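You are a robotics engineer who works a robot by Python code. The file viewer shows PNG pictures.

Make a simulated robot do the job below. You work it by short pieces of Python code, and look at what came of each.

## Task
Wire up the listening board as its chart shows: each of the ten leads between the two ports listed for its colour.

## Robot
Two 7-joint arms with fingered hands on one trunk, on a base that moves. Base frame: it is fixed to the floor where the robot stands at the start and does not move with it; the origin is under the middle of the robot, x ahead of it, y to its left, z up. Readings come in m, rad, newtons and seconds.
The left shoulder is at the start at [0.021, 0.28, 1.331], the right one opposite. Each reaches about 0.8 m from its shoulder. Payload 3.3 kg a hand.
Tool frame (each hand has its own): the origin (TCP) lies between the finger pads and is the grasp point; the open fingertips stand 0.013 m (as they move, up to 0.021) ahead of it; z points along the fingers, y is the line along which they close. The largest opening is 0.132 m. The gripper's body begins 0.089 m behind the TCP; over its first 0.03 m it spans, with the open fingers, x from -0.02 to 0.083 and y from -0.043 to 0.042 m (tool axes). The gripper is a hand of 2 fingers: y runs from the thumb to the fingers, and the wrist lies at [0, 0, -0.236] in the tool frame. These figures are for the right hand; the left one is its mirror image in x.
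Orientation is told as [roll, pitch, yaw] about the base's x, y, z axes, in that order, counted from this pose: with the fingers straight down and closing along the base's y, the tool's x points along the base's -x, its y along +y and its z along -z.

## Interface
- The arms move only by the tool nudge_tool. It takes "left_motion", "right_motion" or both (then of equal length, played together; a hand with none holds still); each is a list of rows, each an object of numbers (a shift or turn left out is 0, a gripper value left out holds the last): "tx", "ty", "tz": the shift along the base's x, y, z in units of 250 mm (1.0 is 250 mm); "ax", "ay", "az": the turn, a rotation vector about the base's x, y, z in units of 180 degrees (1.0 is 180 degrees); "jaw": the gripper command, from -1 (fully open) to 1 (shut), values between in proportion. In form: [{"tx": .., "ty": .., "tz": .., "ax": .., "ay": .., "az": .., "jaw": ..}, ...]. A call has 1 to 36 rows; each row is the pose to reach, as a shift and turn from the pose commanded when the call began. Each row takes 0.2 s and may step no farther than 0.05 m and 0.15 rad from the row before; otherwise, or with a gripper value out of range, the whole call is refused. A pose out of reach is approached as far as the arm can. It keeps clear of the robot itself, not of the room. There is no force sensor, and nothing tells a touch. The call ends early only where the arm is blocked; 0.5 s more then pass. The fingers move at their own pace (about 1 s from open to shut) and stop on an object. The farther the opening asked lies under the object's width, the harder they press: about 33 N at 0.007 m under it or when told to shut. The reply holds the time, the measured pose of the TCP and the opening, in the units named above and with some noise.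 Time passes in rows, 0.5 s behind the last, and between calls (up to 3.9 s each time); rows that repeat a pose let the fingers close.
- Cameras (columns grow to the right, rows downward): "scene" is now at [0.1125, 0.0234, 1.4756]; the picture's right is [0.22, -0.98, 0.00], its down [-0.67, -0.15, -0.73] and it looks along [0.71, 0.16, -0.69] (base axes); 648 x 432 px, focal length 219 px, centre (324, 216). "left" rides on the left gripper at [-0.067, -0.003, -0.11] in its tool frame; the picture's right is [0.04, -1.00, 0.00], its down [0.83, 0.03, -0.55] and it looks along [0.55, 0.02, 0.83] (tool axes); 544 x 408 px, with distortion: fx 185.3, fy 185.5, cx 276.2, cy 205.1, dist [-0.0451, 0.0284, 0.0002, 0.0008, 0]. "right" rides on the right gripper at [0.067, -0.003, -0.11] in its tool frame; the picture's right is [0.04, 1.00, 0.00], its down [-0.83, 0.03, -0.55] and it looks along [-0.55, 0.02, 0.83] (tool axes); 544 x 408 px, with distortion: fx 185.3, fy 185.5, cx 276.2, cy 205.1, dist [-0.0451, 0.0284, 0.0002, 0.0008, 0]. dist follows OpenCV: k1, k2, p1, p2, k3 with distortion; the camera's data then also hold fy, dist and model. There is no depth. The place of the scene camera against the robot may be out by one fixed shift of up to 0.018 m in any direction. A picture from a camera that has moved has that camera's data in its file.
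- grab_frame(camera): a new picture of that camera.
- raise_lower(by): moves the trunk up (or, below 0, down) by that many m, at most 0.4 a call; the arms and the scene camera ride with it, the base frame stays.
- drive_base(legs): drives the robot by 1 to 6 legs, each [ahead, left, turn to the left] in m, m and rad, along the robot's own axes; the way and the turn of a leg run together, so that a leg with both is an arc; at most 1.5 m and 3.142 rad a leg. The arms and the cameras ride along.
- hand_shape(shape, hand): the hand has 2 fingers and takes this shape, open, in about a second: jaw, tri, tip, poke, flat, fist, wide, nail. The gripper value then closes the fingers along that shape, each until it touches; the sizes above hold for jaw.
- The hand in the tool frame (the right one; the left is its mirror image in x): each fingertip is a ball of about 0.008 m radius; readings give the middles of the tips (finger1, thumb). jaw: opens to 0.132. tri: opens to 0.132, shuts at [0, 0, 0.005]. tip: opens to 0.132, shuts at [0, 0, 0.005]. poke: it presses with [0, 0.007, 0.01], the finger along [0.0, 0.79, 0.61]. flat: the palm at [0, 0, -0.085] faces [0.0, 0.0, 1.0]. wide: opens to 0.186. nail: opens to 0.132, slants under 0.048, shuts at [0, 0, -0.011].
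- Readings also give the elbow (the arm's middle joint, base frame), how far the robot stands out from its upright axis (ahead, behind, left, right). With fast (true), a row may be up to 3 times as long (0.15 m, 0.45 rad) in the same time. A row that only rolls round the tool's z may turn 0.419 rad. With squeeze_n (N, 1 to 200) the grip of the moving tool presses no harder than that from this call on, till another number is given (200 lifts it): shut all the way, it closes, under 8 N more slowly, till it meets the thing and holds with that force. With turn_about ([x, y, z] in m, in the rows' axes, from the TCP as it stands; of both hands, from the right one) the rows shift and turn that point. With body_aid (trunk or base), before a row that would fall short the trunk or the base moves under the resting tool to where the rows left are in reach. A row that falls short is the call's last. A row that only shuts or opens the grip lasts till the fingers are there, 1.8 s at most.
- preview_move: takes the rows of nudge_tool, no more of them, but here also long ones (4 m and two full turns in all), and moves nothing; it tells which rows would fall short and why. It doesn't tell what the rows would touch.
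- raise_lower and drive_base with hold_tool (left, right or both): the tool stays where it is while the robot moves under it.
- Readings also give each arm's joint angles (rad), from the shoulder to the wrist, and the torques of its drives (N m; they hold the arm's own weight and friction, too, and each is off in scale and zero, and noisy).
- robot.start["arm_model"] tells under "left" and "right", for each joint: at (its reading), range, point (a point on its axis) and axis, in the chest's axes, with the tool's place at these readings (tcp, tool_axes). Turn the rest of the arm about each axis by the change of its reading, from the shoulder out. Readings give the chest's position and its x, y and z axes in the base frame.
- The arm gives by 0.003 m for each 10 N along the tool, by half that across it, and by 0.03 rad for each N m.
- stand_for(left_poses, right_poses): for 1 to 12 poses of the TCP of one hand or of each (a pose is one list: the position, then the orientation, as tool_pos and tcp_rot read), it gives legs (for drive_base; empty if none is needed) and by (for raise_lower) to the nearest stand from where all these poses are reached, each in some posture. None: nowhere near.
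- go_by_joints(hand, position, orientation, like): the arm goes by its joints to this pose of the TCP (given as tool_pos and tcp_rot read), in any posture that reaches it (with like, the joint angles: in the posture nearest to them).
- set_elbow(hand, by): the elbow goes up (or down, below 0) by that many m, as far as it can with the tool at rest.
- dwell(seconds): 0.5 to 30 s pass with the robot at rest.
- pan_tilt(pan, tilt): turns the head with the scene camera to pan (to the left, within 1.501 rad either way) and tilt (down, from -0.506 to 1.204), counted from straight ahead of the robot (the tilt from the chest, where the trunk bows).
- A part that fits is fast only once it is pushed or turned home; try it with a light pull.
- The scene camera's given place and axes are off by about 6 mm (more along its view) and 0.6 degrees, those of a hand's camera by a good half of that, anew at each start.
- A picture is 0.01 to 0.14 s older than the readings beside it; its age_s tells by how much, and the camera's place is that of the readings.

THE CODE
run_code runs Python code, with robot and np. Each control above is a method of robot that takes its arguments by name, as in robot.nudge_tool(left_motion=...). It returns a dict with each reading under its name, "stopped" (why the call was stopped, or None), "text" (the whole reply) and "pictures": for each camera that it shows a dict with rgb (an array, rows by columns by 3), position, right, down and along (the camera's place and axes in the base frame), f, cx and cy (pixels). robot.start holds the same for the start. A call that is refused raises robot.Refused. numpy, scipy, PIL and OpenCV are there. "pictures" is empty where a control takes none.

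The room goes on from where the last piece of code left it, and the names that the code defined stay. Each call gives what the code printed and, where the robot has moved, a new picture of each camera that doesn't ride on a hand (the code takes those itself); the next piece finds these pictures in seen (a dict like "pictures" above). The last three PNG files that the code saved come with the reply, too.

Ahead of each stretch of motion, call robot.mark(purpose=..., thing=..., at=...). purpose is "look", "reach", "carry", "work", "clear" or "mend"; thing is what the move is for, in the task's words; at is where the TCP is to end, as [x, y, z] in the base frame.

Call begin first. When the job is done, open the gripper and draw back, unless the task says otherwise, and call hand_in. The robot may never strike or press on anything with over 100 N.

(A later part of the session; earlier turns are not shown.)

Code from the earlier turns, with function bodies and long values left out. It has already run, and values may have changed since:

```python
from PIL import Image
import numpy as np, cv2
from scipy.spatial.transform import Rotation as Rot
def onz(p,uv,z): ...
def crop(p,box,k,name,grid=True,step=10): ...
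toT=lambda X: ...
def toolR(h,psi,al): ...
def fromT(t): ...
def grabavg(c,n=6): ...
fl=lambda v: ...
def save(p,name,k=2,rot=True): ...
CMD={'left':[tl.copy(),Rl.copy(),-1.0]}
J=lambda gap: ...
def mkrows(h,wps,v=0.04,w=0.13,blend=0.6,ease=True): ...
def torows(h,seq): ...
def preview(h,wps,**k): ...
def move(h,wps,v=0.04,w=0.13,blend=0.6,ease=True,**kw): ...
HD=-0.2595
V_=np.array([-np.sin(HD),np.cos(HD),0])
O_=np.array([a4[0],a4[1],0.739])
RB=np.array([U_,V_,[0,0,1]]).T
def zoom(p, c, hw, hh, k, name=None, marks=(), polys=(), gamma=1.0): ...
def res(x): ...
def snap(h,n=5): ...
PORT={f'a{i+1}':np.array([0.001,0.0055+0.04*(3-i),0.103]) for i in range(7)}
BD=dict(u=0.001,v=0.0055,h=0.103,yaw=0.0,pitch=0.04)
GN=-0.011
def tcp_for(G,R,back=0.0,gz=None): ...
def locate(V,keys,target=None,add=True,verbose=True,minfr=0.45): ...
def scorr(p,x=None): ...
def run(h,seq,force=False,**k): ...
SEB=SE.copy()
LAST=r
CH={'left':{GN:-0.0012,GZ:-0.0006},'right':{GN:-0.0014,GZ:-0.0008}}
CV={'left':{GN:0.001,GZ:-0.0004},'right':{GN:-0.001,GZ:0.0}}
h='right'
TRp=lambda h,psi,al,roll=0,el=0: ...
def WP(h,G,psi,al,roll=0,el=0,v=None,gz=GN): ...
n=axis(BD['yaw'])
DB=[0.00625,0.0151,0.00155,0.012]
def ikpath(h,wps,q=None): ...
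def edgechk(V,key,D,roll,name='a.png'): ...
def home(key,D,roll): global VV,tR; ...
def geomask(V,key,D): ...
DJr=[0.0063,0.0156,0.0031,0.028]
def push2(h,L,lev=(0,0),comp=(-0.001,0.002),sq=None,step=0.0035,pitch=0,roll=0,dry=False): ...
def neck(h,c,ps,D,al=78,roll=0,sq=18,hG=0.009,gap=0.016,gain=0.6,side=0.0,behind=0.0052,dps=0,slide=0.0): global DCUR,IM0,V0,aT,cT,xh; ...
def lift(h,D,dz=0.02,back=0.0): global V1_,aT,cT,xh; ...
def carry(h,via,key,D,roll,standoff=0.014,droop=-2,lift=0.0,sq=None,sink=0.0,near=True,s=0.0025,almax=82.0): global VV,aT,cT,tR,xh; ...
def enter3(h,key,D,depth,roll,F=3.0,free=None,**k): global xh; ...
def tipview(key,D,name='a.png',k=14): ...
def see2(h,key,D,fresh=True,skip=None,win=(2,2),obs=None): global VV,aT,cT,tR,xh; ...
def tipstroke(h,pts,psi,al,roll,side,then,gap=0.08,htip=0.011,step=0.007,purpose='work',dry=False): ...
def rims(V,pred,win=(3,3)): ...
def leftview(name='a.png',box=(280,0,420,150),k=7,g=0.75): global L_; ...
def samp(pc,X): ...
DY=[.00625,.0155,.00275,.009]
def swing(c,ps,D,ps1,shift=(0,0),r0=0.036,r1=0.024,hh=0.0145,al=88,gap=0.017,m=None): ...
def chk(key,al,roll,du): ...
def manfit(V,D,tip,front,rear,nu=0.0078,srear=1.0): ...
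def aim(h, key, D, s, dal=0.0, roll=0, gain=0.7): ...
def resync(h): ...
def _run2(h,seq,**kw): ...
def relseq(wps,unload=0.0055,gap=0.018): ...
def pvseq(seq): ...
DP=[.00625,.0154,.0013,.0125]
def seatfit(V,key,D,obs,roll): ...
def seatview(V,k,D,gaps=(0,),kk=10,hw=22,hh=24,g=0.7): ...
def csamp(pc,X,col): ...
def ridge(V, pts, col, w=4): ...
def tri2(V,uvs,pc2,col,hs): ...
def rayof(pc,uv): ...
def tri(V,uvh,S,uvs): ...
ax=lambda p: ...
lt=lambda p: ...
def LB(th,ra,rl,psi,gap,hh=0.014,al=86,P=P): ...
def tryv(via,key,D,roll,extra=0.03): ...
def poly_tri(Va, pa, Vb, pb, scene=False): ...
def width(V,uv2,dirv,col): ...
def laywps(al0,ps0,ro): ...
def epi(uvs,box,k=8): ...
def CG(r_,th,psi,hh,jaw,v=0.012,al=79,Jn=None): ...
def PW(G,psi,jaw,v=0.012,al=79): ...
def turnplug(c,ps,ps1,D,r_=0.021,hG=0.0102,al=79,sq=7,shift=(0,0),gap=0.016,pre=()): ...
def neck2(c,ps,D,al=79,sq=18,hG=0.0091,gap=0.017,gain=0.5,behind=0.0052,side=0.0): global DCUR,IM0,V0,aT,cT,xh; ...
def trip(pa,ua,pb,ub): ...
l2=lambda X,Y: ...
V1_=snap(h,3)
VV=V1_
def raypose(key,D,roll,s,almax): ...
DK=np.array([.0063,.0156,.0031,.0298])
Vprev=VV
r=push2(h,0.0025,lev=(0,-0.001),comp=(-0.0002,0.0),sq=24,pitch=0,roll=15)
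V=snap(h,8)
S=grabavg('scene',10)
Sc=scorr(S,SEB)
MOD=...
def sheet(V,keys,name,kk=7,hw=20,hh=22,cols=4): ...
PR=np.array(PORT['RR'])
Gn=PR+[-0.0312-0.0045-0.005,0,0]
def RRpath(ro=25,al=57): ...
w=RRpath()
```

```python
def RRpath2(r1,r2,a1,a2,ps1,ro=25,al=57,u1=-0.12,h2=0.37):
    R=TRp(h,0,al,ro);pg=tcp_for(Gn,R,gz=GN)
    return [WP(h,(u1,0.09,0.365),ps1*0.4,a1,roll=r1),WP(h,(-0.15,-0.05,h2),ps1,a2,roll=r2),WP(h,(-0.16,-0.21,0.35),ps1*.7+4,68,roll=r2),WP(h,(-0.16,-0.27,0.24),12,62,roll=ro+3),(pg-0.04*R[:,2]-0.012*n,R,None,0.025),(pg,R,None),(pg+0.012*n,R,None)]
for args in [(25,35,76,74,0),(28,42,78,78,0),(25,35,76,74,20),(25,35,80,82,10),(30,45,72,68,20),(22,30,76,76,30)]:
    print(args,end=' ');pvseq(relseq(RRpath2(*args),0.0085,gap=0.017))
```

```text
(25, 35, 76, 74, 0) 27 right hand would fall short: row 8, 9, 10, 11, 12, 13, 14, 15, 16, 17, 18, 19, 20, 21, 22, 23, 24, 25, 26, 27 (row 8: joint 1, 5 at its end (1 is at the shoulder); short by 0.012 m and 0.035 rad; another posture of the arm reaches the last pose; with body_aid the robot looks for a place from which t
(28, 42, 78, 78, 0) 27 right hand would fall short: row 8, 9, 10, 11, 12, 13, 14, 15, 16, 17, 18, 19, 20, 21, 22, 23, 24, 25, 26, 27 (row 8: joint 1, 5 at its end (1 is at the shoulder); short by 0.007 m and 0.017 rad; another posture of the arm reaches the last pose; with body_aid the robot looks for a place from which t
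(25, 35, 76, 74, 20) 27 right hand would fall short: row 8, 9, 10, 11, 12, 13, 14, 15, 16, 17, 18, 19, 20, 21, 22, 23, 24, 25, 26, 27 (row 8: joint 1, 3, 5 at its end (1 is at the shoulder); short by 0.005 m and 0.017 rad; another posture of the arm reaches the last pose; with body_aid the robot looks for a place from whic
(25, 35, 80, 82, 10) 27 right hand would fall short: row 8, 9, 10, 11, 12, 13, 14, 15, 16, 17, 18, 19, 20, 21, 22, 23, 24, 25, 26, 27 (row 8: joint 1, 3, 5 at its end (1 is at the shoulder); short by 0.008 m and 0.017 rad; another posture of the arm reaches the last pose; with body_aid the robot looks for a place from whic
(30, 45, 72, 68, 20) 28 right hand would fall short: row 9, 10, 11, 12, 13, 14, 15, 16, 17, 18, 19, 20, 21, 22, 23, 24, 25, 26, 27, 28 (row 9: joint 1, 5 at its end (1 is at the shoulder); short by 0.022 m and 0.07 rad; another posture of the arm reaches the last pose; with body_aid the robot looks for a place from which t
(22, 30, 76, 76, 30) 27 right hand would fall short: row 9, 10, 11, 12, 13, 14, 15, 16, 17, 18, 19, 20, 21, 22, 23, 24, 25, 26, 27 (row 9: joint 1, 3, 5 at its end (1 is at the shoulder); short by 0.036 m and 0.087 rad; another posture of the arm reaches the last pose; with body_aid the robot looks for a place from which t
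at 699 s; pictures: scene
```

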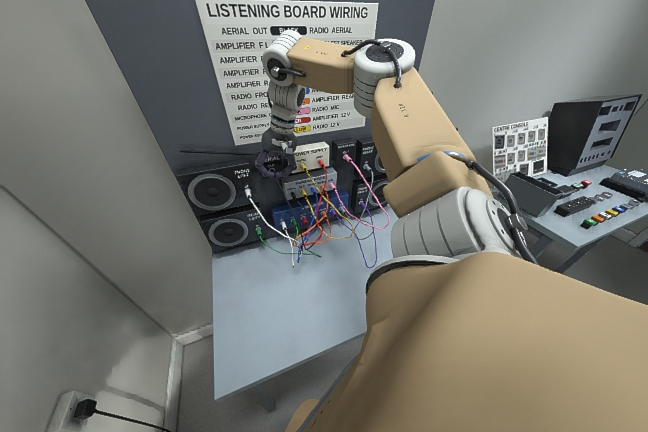

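```python
import itertools,time
def pvq(seq):
    s=seq if len(seq)<=36 else [seq[int(i)] for i in np.linspace(0,len(seq)-1,36)]
    t=robot.preview_move(**{h+'_motion':torows(h,s)})['text'].split('\n')[0];return ('every row' in t),len(seq),t
R57=TRp(h,0,57,25);pg57=tcp_for(Gn,R57,gz=GN)
def RRpath3(u1,h1,ps1,a1,r1,u2,h2,ps2,a2,r2):
    return [WP(h,(u1,0.11,h1),ps1,a1,roll=r1),WP(h,(u2,-0.05,h2),ps2,a2,roll=r2),WP(h,(-0.27,-0.24,min(h2,0.27)),15,70,roll=26),WP(h,(-0.17,-0.27,0.2),10,60,roll=27),(pg57-0.04*R57[:,2]-0.012*n,R57,None,0.025),(pg57,R57,None),(pg57+0.012*n,R57,None)]
t0=time.time();good=[];rng=np.random.default_rng(0)
for it in range(120):
    a=(rng.uniform(-0.27,-0.17),rng.uniform(0.27,0.35),rng.uniform(0,60),rng.uniform(72,95),rng.uniform(10,35),rng.uniform(-0.31,-0.26),rng.uniform(0.18,0.33),rng.uniform(0,60),rng.uniform(72,98),rng.uniform(10,40))
    ok,m,t=pvq(relseq(RRpath3(*a),0.0085,gap=0.017))
    if ok:good.append(a);print(np.round(a,2),m)
    if time.time()-t0>50:break
print(it,time.time()-t0)
```

```text
[-0.21  0.29  2.46 72.38 30.33 -0.26  0.27 43.77 86.13 38.05] 33
[-0.19  0.27 51.44 72.77 28.24 -0.3   0.31 32.49 79.79 22.68] 34
[-0.21  0.27 43.15 72.37 28.95 -0.28  0.32  3.96 93.87 12.  ] 33
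[-0.18  0.29  8.47 87.41 27.87 -0.3   0.24 54.62 86.6  27.35] 33
[-0.24  0.29 40.35 76.49 24.44 -0.28  0.32  4.34 85.   32.32] 32
[-0.18  0.28  4.41 73.62 31.72 -0.28  0.25  9.81 89.52 19.54] 30
[-0.23  0.28 28.57 81.86 20.59 -0.28  0.2  56.03 89.79 34.71] 33
[-0.27  0.29 56.7  75.74 31.3  -0.27  0.24 28.01 93.42 30.42] 33
[-0.18  0.27 11.89 86.63 29.72 -0.28  0.21  7.06 85.16 34.47] 30
[-0.17  0.3   5.01 87.13 27.92 -0.29  0.21 24.56 83.42 39.86] 30
[-0.22  0.28 26.94 78.7  23.2  -0.27  0.21 28.51 87.15 33.09] 30
[-0.21  0.3  33.59 72.49 24.07 -0.27  0.19 23.   76.29 21.4 ] 31
[-0.23  0.28 32.81 80.51 25.15 -0.31  0.2  32.39 87.86 12.47] 31
[-0.2   0.27 16.13 80.49 31.18 -0.31  0.31 20.08 88.03 38.07] 31
119 41.63840699195862
at 699 s; pictures: scene
```

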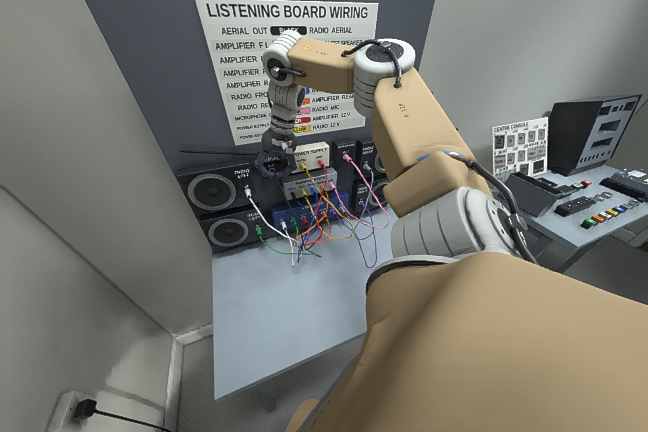

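```python
for nm,uv in [('pink tip',(389,221)),('pink low',(381,228.5)),('pink mid',(377,196)),('yellow tip',(353,233)),('grey',(369.5,193)),('grey2',(360,219))]:
    print(nm,[ (toT(onz(Sc,np.array(uv,float),O_[2]+hh)).round(3).tolist()) for hh in (0.1,0.15,0.2,0.25)])
save(V1_,'a.png',2)
```

```text
pink tip [[-0.135, -0.253, 0.1], [-0.178, -0.213, 0.15], [-0.221, -0.172, 0.2], [-0.264, -0.132, 0.25]]
pink low [[-0.159, -0.203, 0.1], [-0.199, -0.167, 0.15], [-0.24, -0.131, 0.2], [-0.281, -0.095, 0.25]]
pink mid [[0.02, -0.296, 0.1], [-0.036, -0.252, 0.15], [-0.093, -0.208, 0.2], [-0.15, -0.163, 0.25]]
yellow tip [[-0.142, -0.097, 0.1], [-0.184, -0.071, 0.15], [-0.227, -0.044, 0.2], [-0.269, -0.018, 0.25]]
grey [[0.052, -0.278, 0.1], [-0.008, -0.235, 0.15], [-0.068, -0.192, 0.2], [-0.127, -0.15, 0.25]]
grey2 [[-0.085, -0.156, 0.1], [-0.132, -0.125, 0.15], [-0.18, -0.093, 0.2], [-0.227, -0.061, 0.25]]
at 699 s; pictures: a.png
```

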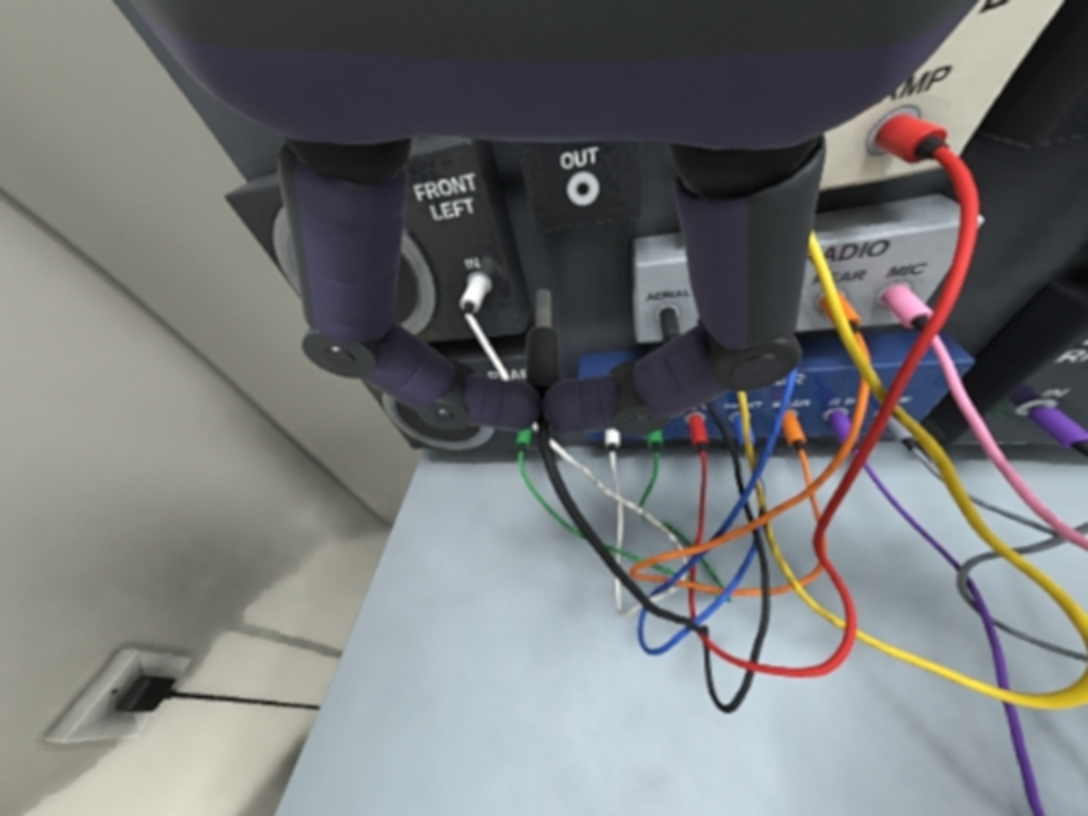

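```python
wps=[WP(h,(-0.21,0.11,0.285),12,78,roll=29),WP(h,(-0.29,-0.05,0.285),18,86,roll=32),WP(h,(-0.285,-0.26,0.27),18,70,roll=26),WP(h,(-0.19,-0.295,0.195),16,60,roll=26),WP(h,(-0.115,-0.25,0.15),8,57,roll=25,v=0.025)]
wps=[(w[0],w[1],J(0.017))+w[3:] for w in wps]
full=relseq(wps+[(pg57-0.03*R57[:,2]-0.004*n,R57,None),(pg57,R57,None),(pg57+0.012*n,R57,None)],0.0088,gap=0.017);assert pvseq(full)
seq=relseq(wps,0.0088,gap=0.017);assert pvseq(seq)
robot.mark(purpose='clear',thing='black lead',at=fl(wps[-1][0]));r=run(h,seq);THING='purple lead'
V=snap(h,6);save(V,'a.png',2);S=grabavg('scene',6);Sc=scorr(S,SEB);crop(S,(235,140,405,290),7,'b.png',grid=False)
```

```text
31 every row is in reach
28 every row is in reach
t=705.8 rows=28 T=[-0.1103 -0.2438  0.1397] err(mm)=[-0.7  1.5 -1.9] rot=[0.    0.004 0.004] gap=0.0178 q=[1.833, 2.039, -2.101, 1.023, -0.794, 0.634, -0.12]
at 706 s; pictures: scene, a.png, b.png
```

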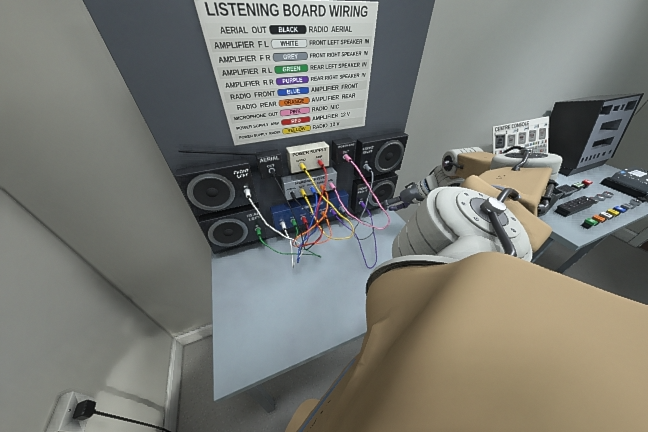

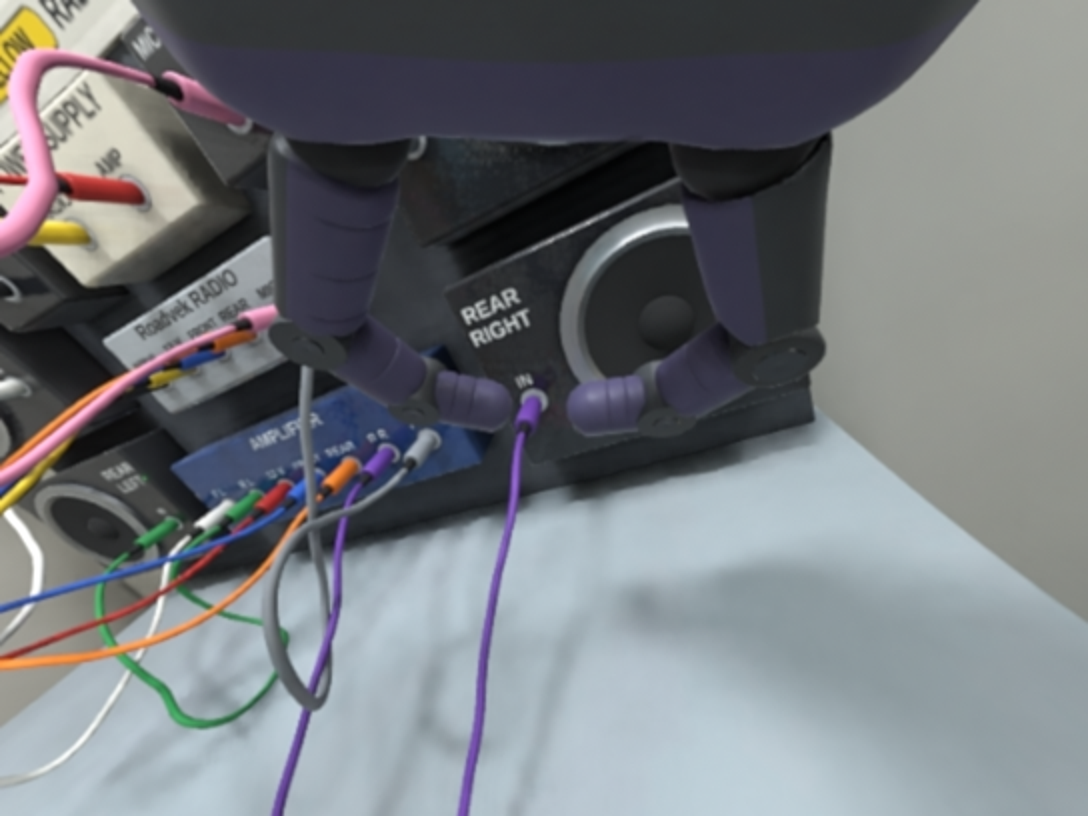

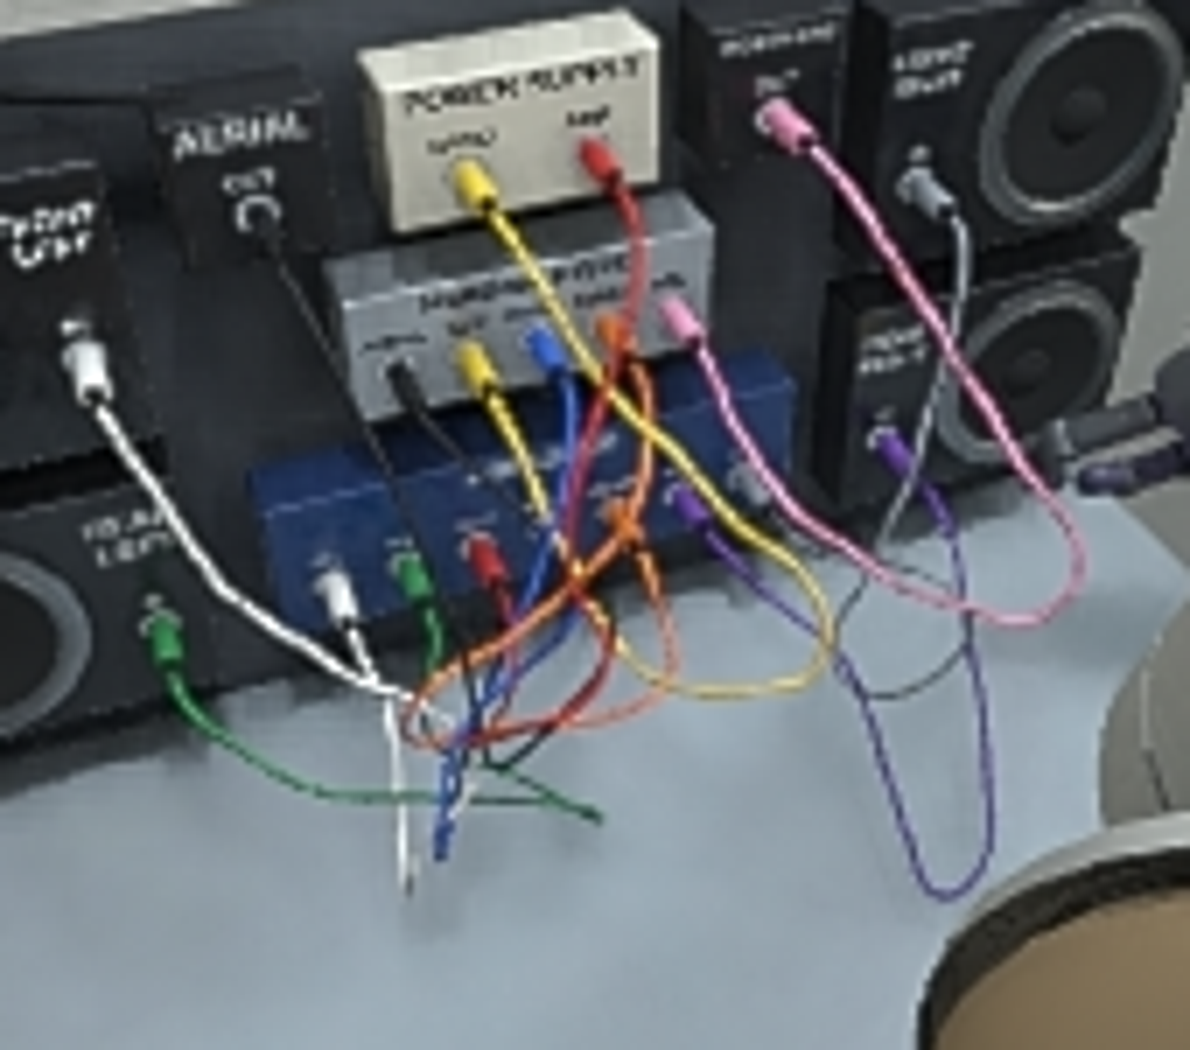

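```python
tR=locate(V,['RR','a7','a6','psA'],'RR',add=False);print((V['dp'][:3]*1e3).round(2));VV=V
ims=seatview(V,'RR',DJr,gaps=(0,0.0025,0.0045),kk=14,hw=13,hh=18);Image.fromarray(np.hstack(ims)).save('a.png')
sheet(V,['psA','mic','psR','r4','a7','a6','a5','a4'],'b.png',kk=7,hw=26,hh=20,cols=2)
```

```text
RR fr=0.62 d=[ 1.24 -0.85];  a6 fr=0.68 d=[ 1.11 -1.05];  psA fr=0.50 d=[1.68 0.17];
[ 0.3  -0.76  0.36]
at 706 s; pictures: a.png, b.png
```

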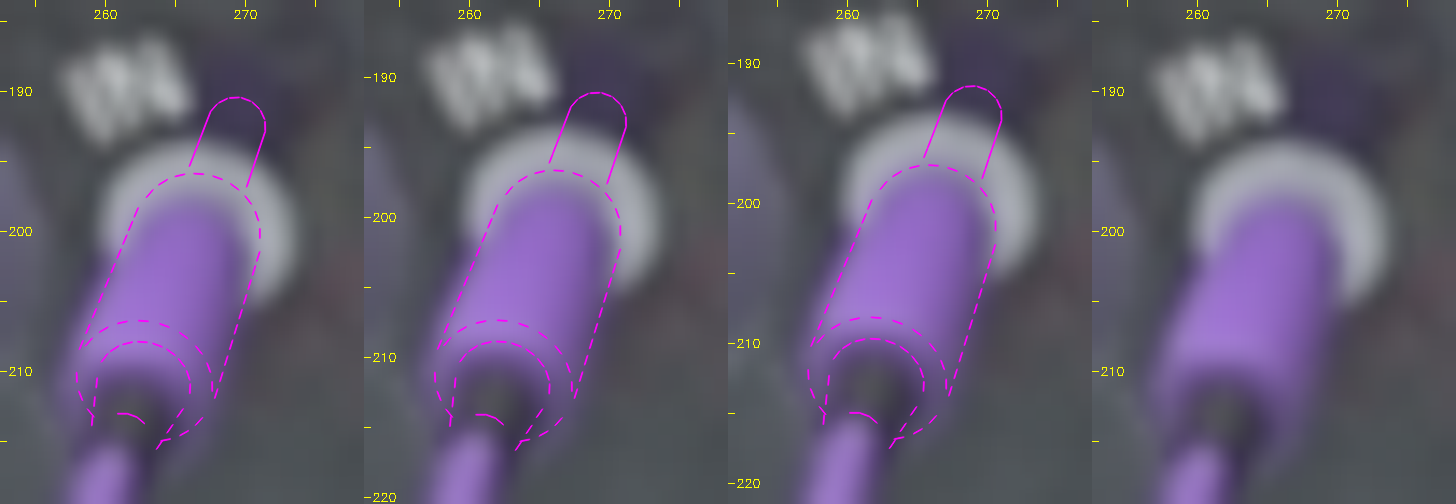

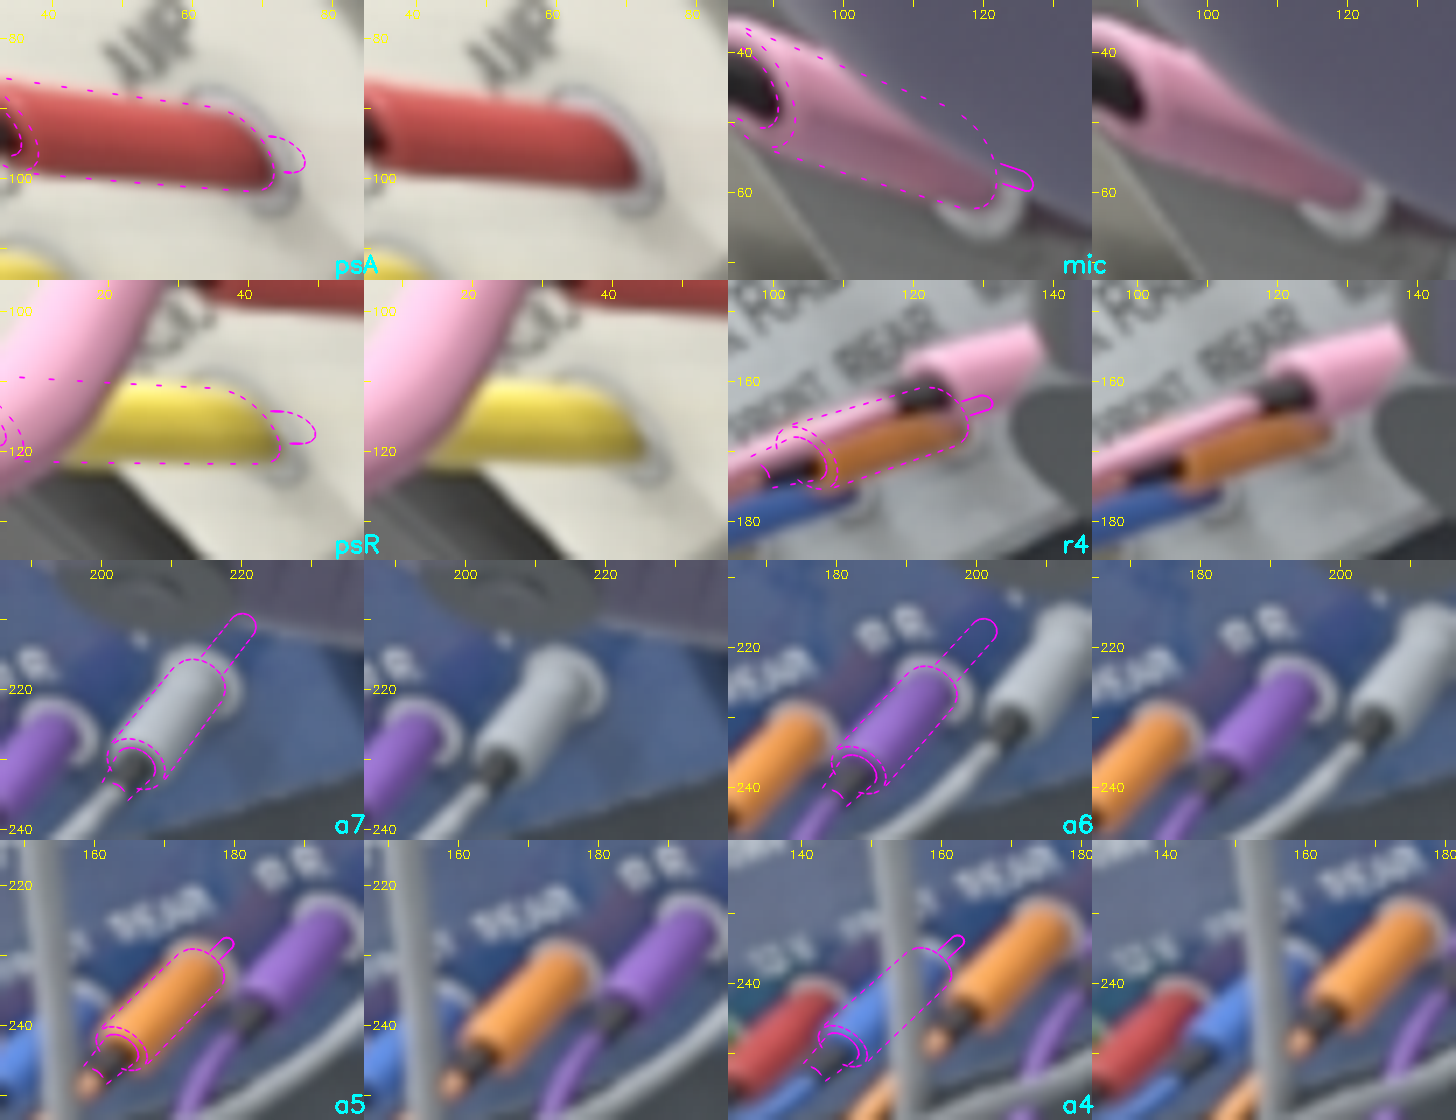

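```python
print(CH[h],CV[h])
ro=25;Rr=Rot.from_rotvec(n*np.radians(ro)).as_matrix();R=Rr@toolR(h,HD+BD['yaw'],np.radians(57))
neckW=fromT(PORT['RR'])-(0.0045+0.0312+0.0056)*n
pgRR=neckW-Rr@(np.array([0,0,-0.0012])+CV[h][GN]*V_)-R[:,2]*GN
wps=[(pgRR-0.02*R[:,2]-0.012*n,R,J(0.017),0.02),(pgRR-0.02*R[:,2],R,J(0.017),0.012)]
pv=preview(h,wps+[(pgRR,R,None),(pgRR+0.013*n,R,None)]);assert 'every row' in pv['text'],pv['text']
robot.mark(purpose='mend',thing='purple lead',at=fl(wps[-1][0]));r=move(h,wps)
VV=snap(h,5);tR=locate(VV,['RR','a7','a6','a5'],'RR',add=False);print('actual-cmd',(RB.T@(tR[0]-CMD[h][0])*1e3).round(2))
Image.fromarray(np.hstack(seatview(VV,'RR',DJr,gaps=(0,0.0045),kk=11,hw=20,hh=28))).save('a.png');save(VV,'b.png',2)
```

```text
{-0.011: -0.0014, 0.005: -0.0008} {-0.011: -0.001, 0.005: 0.0}
t=707.5 rows=7 T=[-0.0437 -0.211   0.1099] err(mm)=[-0.1 -1.3 -3.4] rot=[-0.003 -0.004 -0.002] gap=0.0178 q=[2.18, 1.93, -2.436, 0.97, -0.649, 0.466, 0.087]
  RR fr=0.68 d=[ 0.93 -0.  ];  a7 fr=0.53 d=[ 0.28 -0.42];  a6 fr=0.50 d=[ 0.04 -0.24];  a5 fr=0.47 d=[-0.17 -0.26];
actual-cmd [-0.51 -1.63 -2.65]
at 708 s; pictures: scene, a.png, b.png
```

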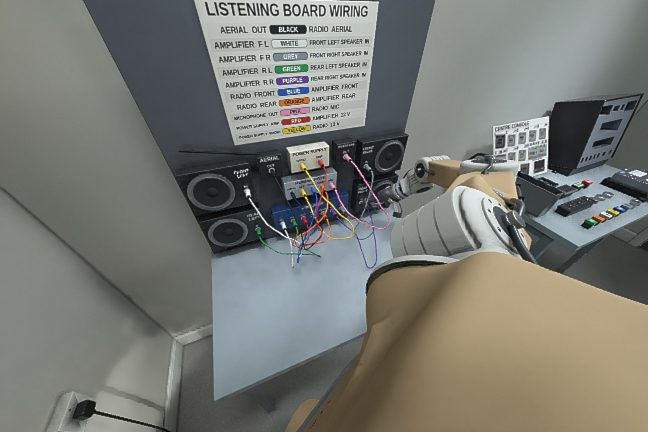

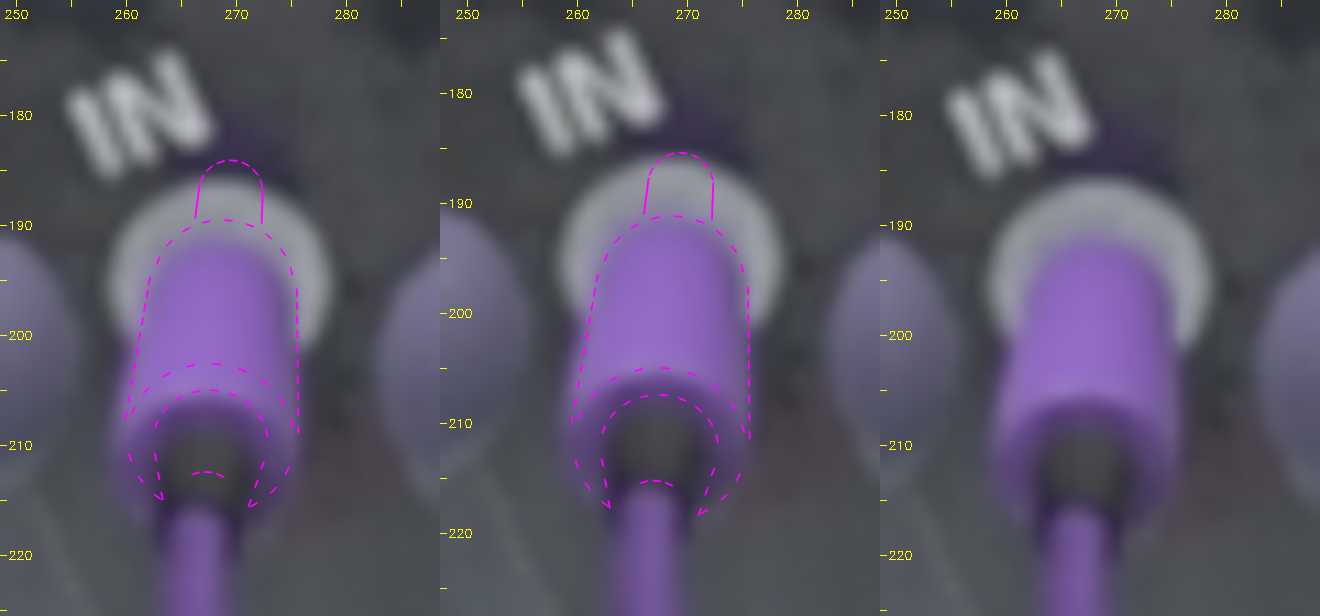

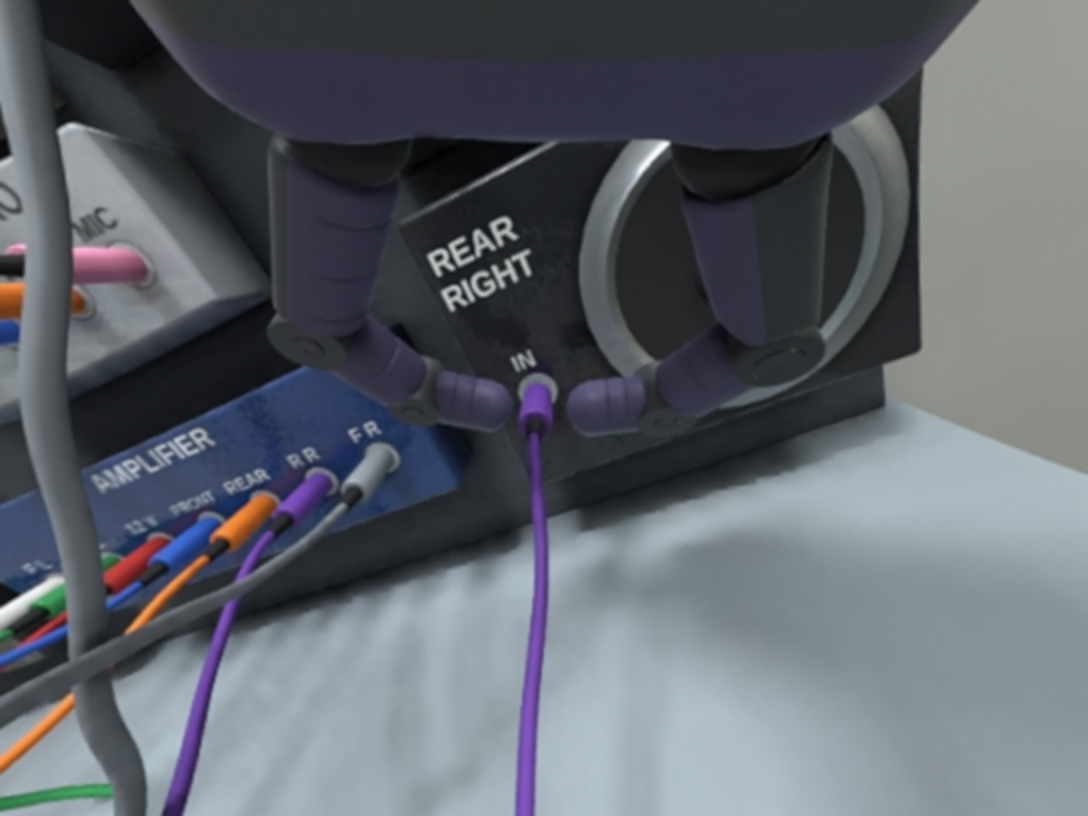

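```python
import inspect
ALLK=['RR','a7','a6','a5']
VV=snap(h);tR=locate(VV,ALLK,'RR',add=False);err=RB.T@(tR[0]-CMD[h][0]);print((err*1e3).round(2))
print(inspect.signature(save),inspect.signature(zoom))
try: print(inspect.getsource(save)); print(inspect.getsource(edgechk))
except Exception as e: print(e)
from PIL import Image
Image.fromarray(np.clip(VV['rgb'],0,255).astype(np.uint8)).resize((1632,1224),Image.LANCZOS).save('full.png')
```

```text
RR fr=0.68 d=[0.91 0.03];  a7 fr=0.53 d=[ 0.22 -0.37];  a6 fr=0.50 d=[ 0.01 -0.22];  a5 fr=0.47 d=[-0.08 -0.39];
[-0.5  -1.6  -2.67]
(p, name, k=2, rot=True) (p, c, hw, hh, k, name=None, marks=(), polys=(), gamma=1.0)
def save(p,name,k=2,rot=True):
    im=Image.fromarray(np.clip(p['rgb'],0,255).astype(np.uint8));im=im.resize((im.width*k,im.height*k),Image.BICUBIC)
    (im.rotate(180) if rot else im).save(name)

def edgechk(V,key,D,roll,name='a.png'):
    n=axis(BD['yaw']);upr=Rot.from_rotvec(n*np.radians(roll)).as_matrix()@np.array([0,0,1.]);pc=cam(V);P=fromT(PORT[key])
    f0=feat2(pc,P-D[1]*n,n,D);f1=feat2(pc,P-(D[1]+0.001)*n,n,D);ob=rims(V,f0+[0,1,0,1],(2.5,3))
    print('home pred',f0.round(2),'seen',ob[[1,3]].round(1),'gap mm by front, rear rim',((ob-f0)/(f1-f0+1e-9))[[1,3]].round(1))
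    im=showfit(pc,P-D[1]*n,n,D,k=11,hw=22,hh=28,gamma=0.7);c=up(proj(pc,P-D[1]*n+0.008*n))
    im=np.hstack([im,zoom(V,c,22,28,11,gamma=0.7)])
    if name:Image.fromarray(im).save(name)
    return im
at 708 s; pictures: full.png
```

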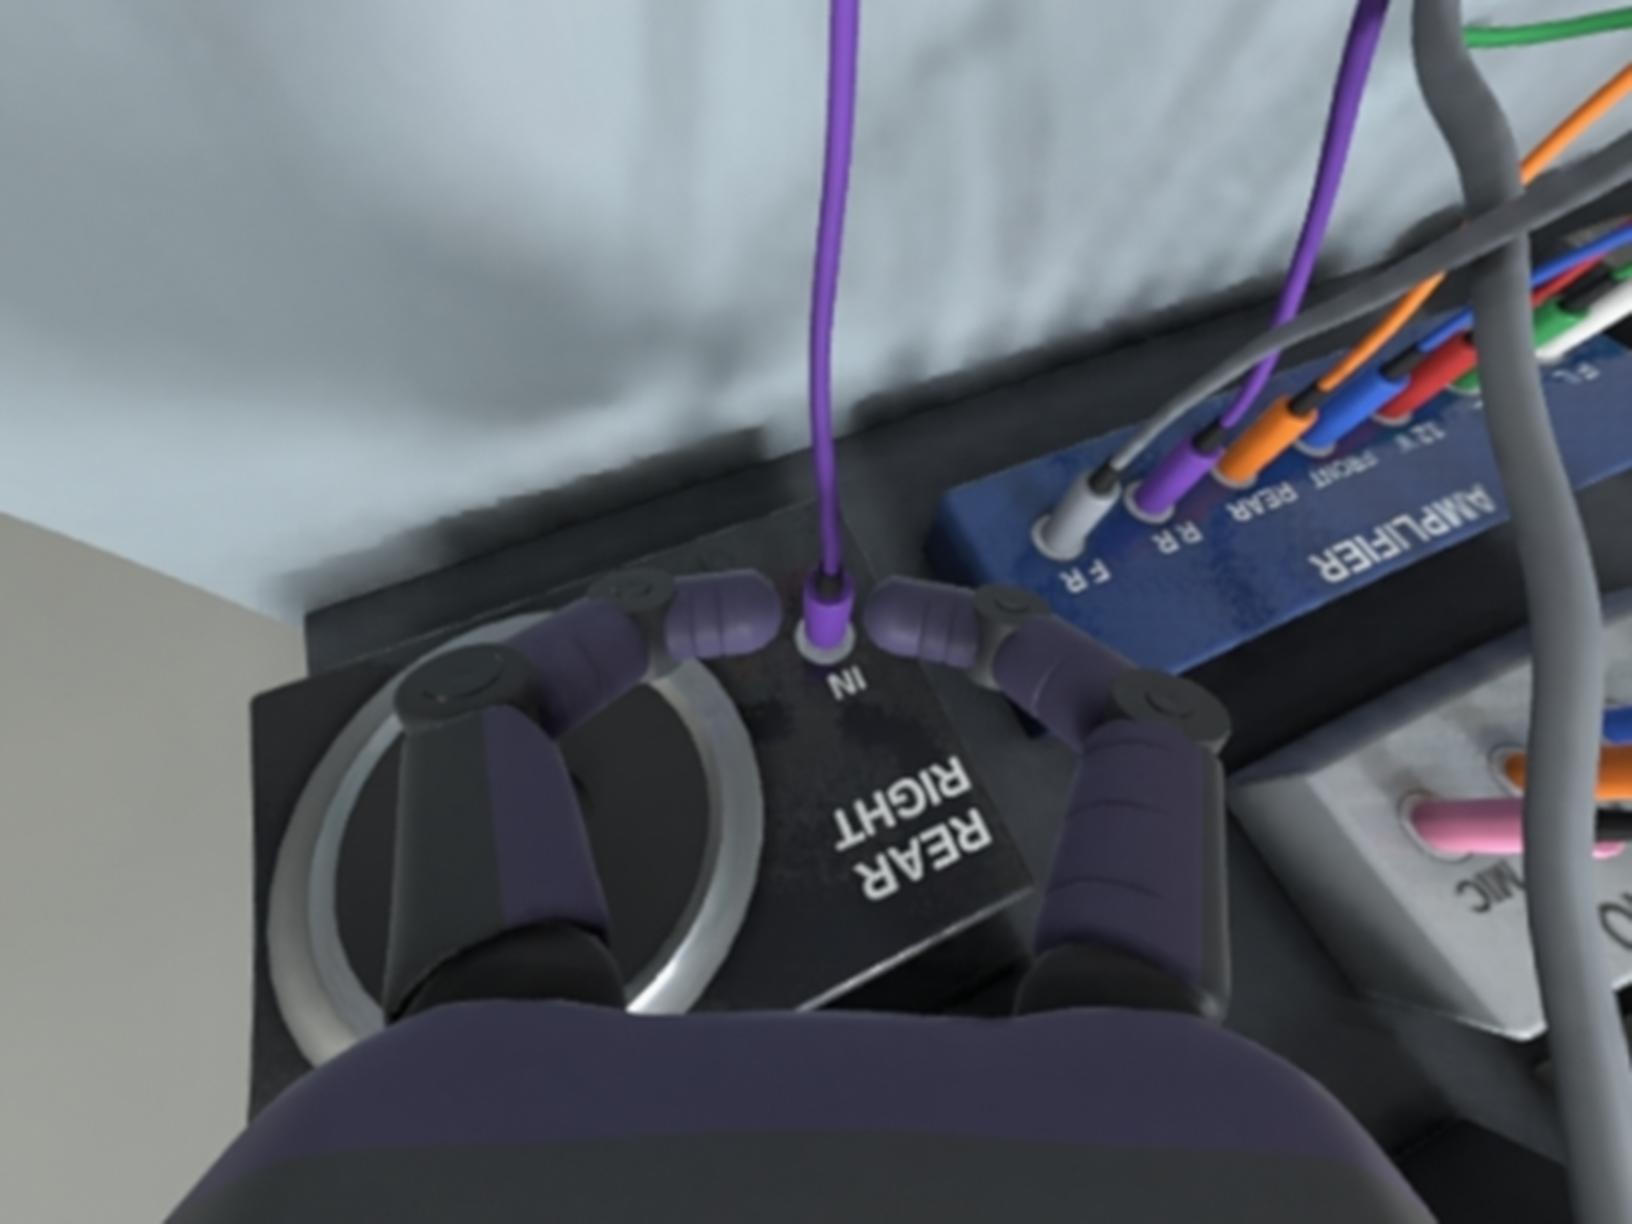

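```python
R=CMD[h][1];pg=pgRR-0.7*(RB@err)
robot.mark(purpose='reach',thing='purple lead',at=pg.tolist())
seq=mkrows(h,[(pg,R,None,0.01)]);seq+=[(pg,R,1.0)]
if pvseq(seq):
    r=run(h,seq,squeeze_n=24);print(r['text'][:700])
DCUR=DJr
home('RR',DJr,25);save(VV,'b.png')
```

```text
5 every row is in reach
t=710.2 rows=5 T=[-0.0331 -0.2008  0.0964] err(mm)=[-0.7  0.6 -3.6] rot=[-0.     0.002  0.   ] gap=0.0011 q=[2.56, 1.953, -2.562, 0.789, -0.862, 0.372, -0.154]
clock: 710.2
left_tool_pos: [0.5268, 0.7373, 0.9376]
left_tcp_rot: [1.454, -0.312, -2.231]
left_finger_gap: 0.02
left_shape: nail
left_fingertips: [[-0.0005, 0.0185, -0.0108], [-0.0002, -0.0188, -0.0114]]
left_joint angles: [-0.127, 0.791, -0.513, 2.126, -0.386, 0.15, 0.826]
left_joint torques: [3.44, 5.12, 3.05, 4.87, 0.79, 0.71, 0.08]
left_elbow: [0.0944, 0.9721, 1.0106]
right_tool_pos: [0.8442, -0.0523, 0.8354]
right_tcp_rot: [0.506, -0.515, -0.514]
right_finger_gap: 0.0011
right_shape: nail
right_fingertips: [[0.0006, 0.0067, -0.0113], [-0.0006, -0.0084, -0.0124]]
right_joint angles: [2.56, 1.953, -2.562, 0.789, -0.862, 0.372, -0.154]
right_joint torques: [2.17, -19.91, 6.48, 1.18, 1.4, 
  RR fr=0.65 d=[1.24 0.25];  a7 fr=0.55 d=[ 1.16 -0.18];
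actual-cmd [-0.6  -1.11 -3.68]
home pred [271.06 175.03 270.31 186.8 ] seen [175.3 187. ] gap mm by front, rear rim [0.9 0.4]
at 710 s; pictures: scene, a.png, b.png
```

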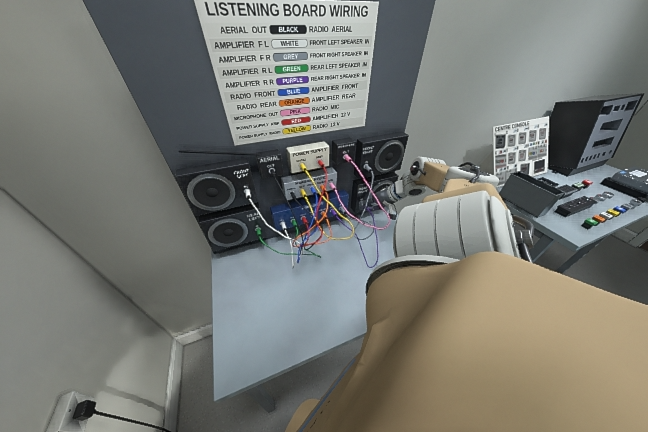

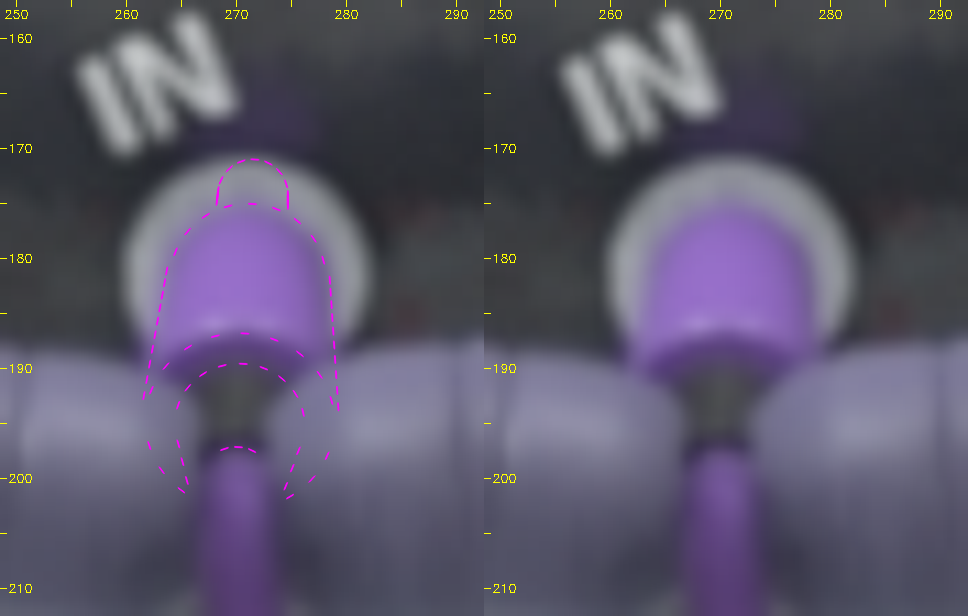

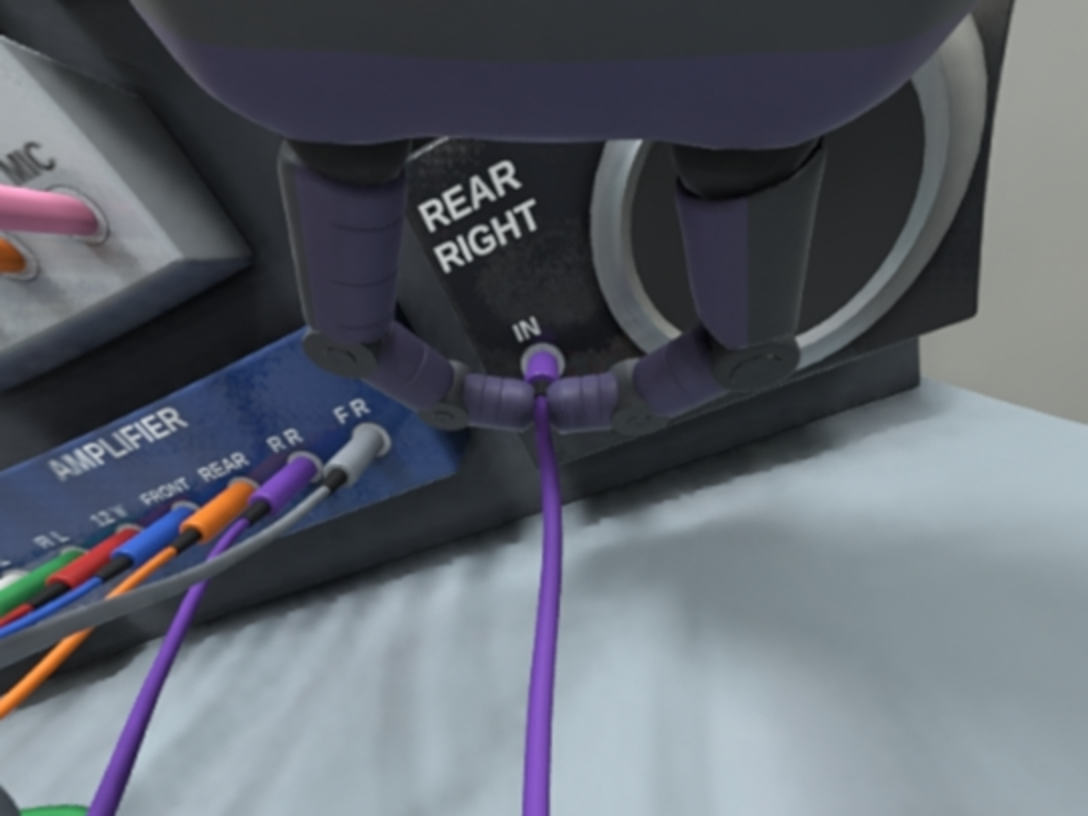

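```python
print(DJr, PORT['RR'], toT(tR[0]+tR[1]@np.array([0,0,-0.0115])), toT(pgRR+R@np.array([0,0,-0.0115])))
ims=seatview(VV,'RR',DJr,gaps=(0,0.002,0.0045),kk=9,hw=20,hh=24)
Image.fromarray(np.hstack(ims)).save('a.png')
print(LAST['right_joint torques'])
push2(h,0.009,(0.0,0.0),comp=(-0.001,0.0015),sq=24,roll=25,dry=True)
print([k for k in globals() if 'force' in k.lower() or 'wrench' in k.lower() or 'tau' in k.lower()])
```

```text
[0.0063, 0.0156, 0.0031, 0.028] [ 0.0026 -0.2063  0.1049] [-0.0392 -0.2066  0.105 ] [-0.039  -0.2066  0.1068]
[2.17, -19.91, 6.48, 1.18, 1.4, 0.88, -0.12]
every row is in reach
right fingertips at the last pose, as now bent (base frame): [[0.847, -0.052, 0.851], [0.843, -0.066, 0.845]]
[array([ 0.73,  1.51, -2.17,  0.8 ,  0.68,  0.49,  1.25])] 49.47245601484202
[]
at 710 s; pictures: scene, a.png
```

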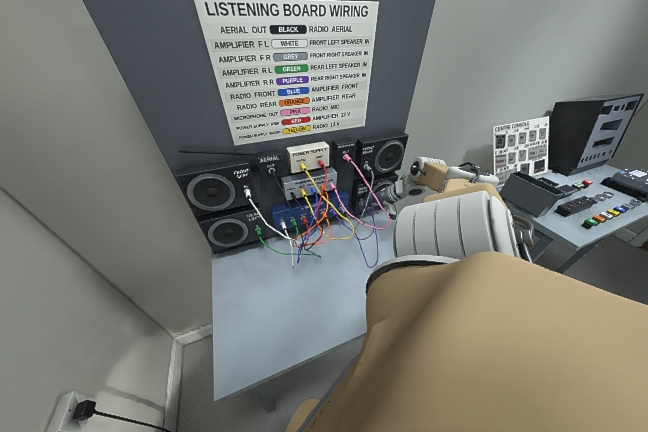

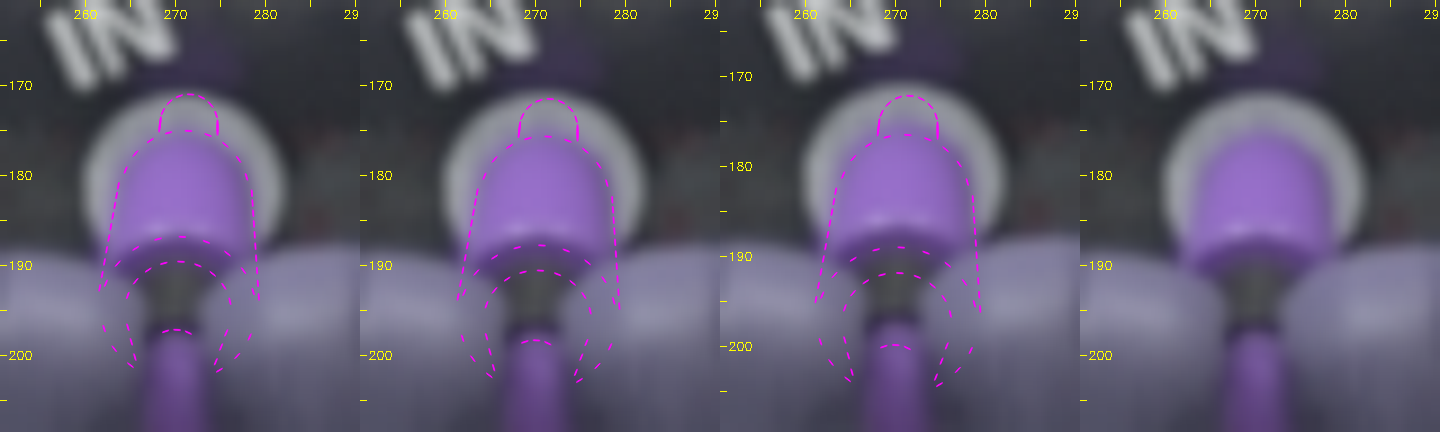

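```python
V0=VV;t0=tR;tq0=np.array(LAST['right_joint torques'])
robot.mark(purpose='work',thing='purple lead',at=(CMD[h][0]+0.009*n).tolist())
r=push2(h,0.009,(0.0,0.0),comp=(-0.001,0.0015),sq=24,roll=25)
print(r['stopped'],r['right_finger_gap'],r['right_fingertips'])
home('RR',DJr,25);print(toT(tR[0]+tR[1]@np.array([0,0,-0.0115])))
```

```text
t=711.2 rows=3 T=[-0.032  -0.2013  0.0961] err(mm)=[-8.6  0.9 -5.4] rot=[0.003 0.009 0.   ] gap=0.0011 q=[2.946, 1.96, -2.539, 0.459, -1.131, 0.18, -0.536]
[10.74, -34.33, 8.38, 4.65, 4.17, 3.07, -0.07]
None 0.0011 [[-0.0005, 0.0062, -0.0118], [-0.0003, -0.0092, -0.0127]]
  RR fr=0.68 d=[2.08 0.02];  a7 fr=0.53 d=[ 2.03 -0.4 ];  a6 fr=0.45 d=[ 2.27 -0.92];  a5 fr=0.45 d=[ 2.47 -0.77];
actual-cmd [-8.32 -0.79 -5.5 ]
home pred [270.07 175.13 269.24 187.33] seen [175.2 186.7] gap mm by front, rear rim [ 0.3 -1.2]
[-0.0378 -0.2072  0.1047]
at 711 s; pictures: scene, a.png
```

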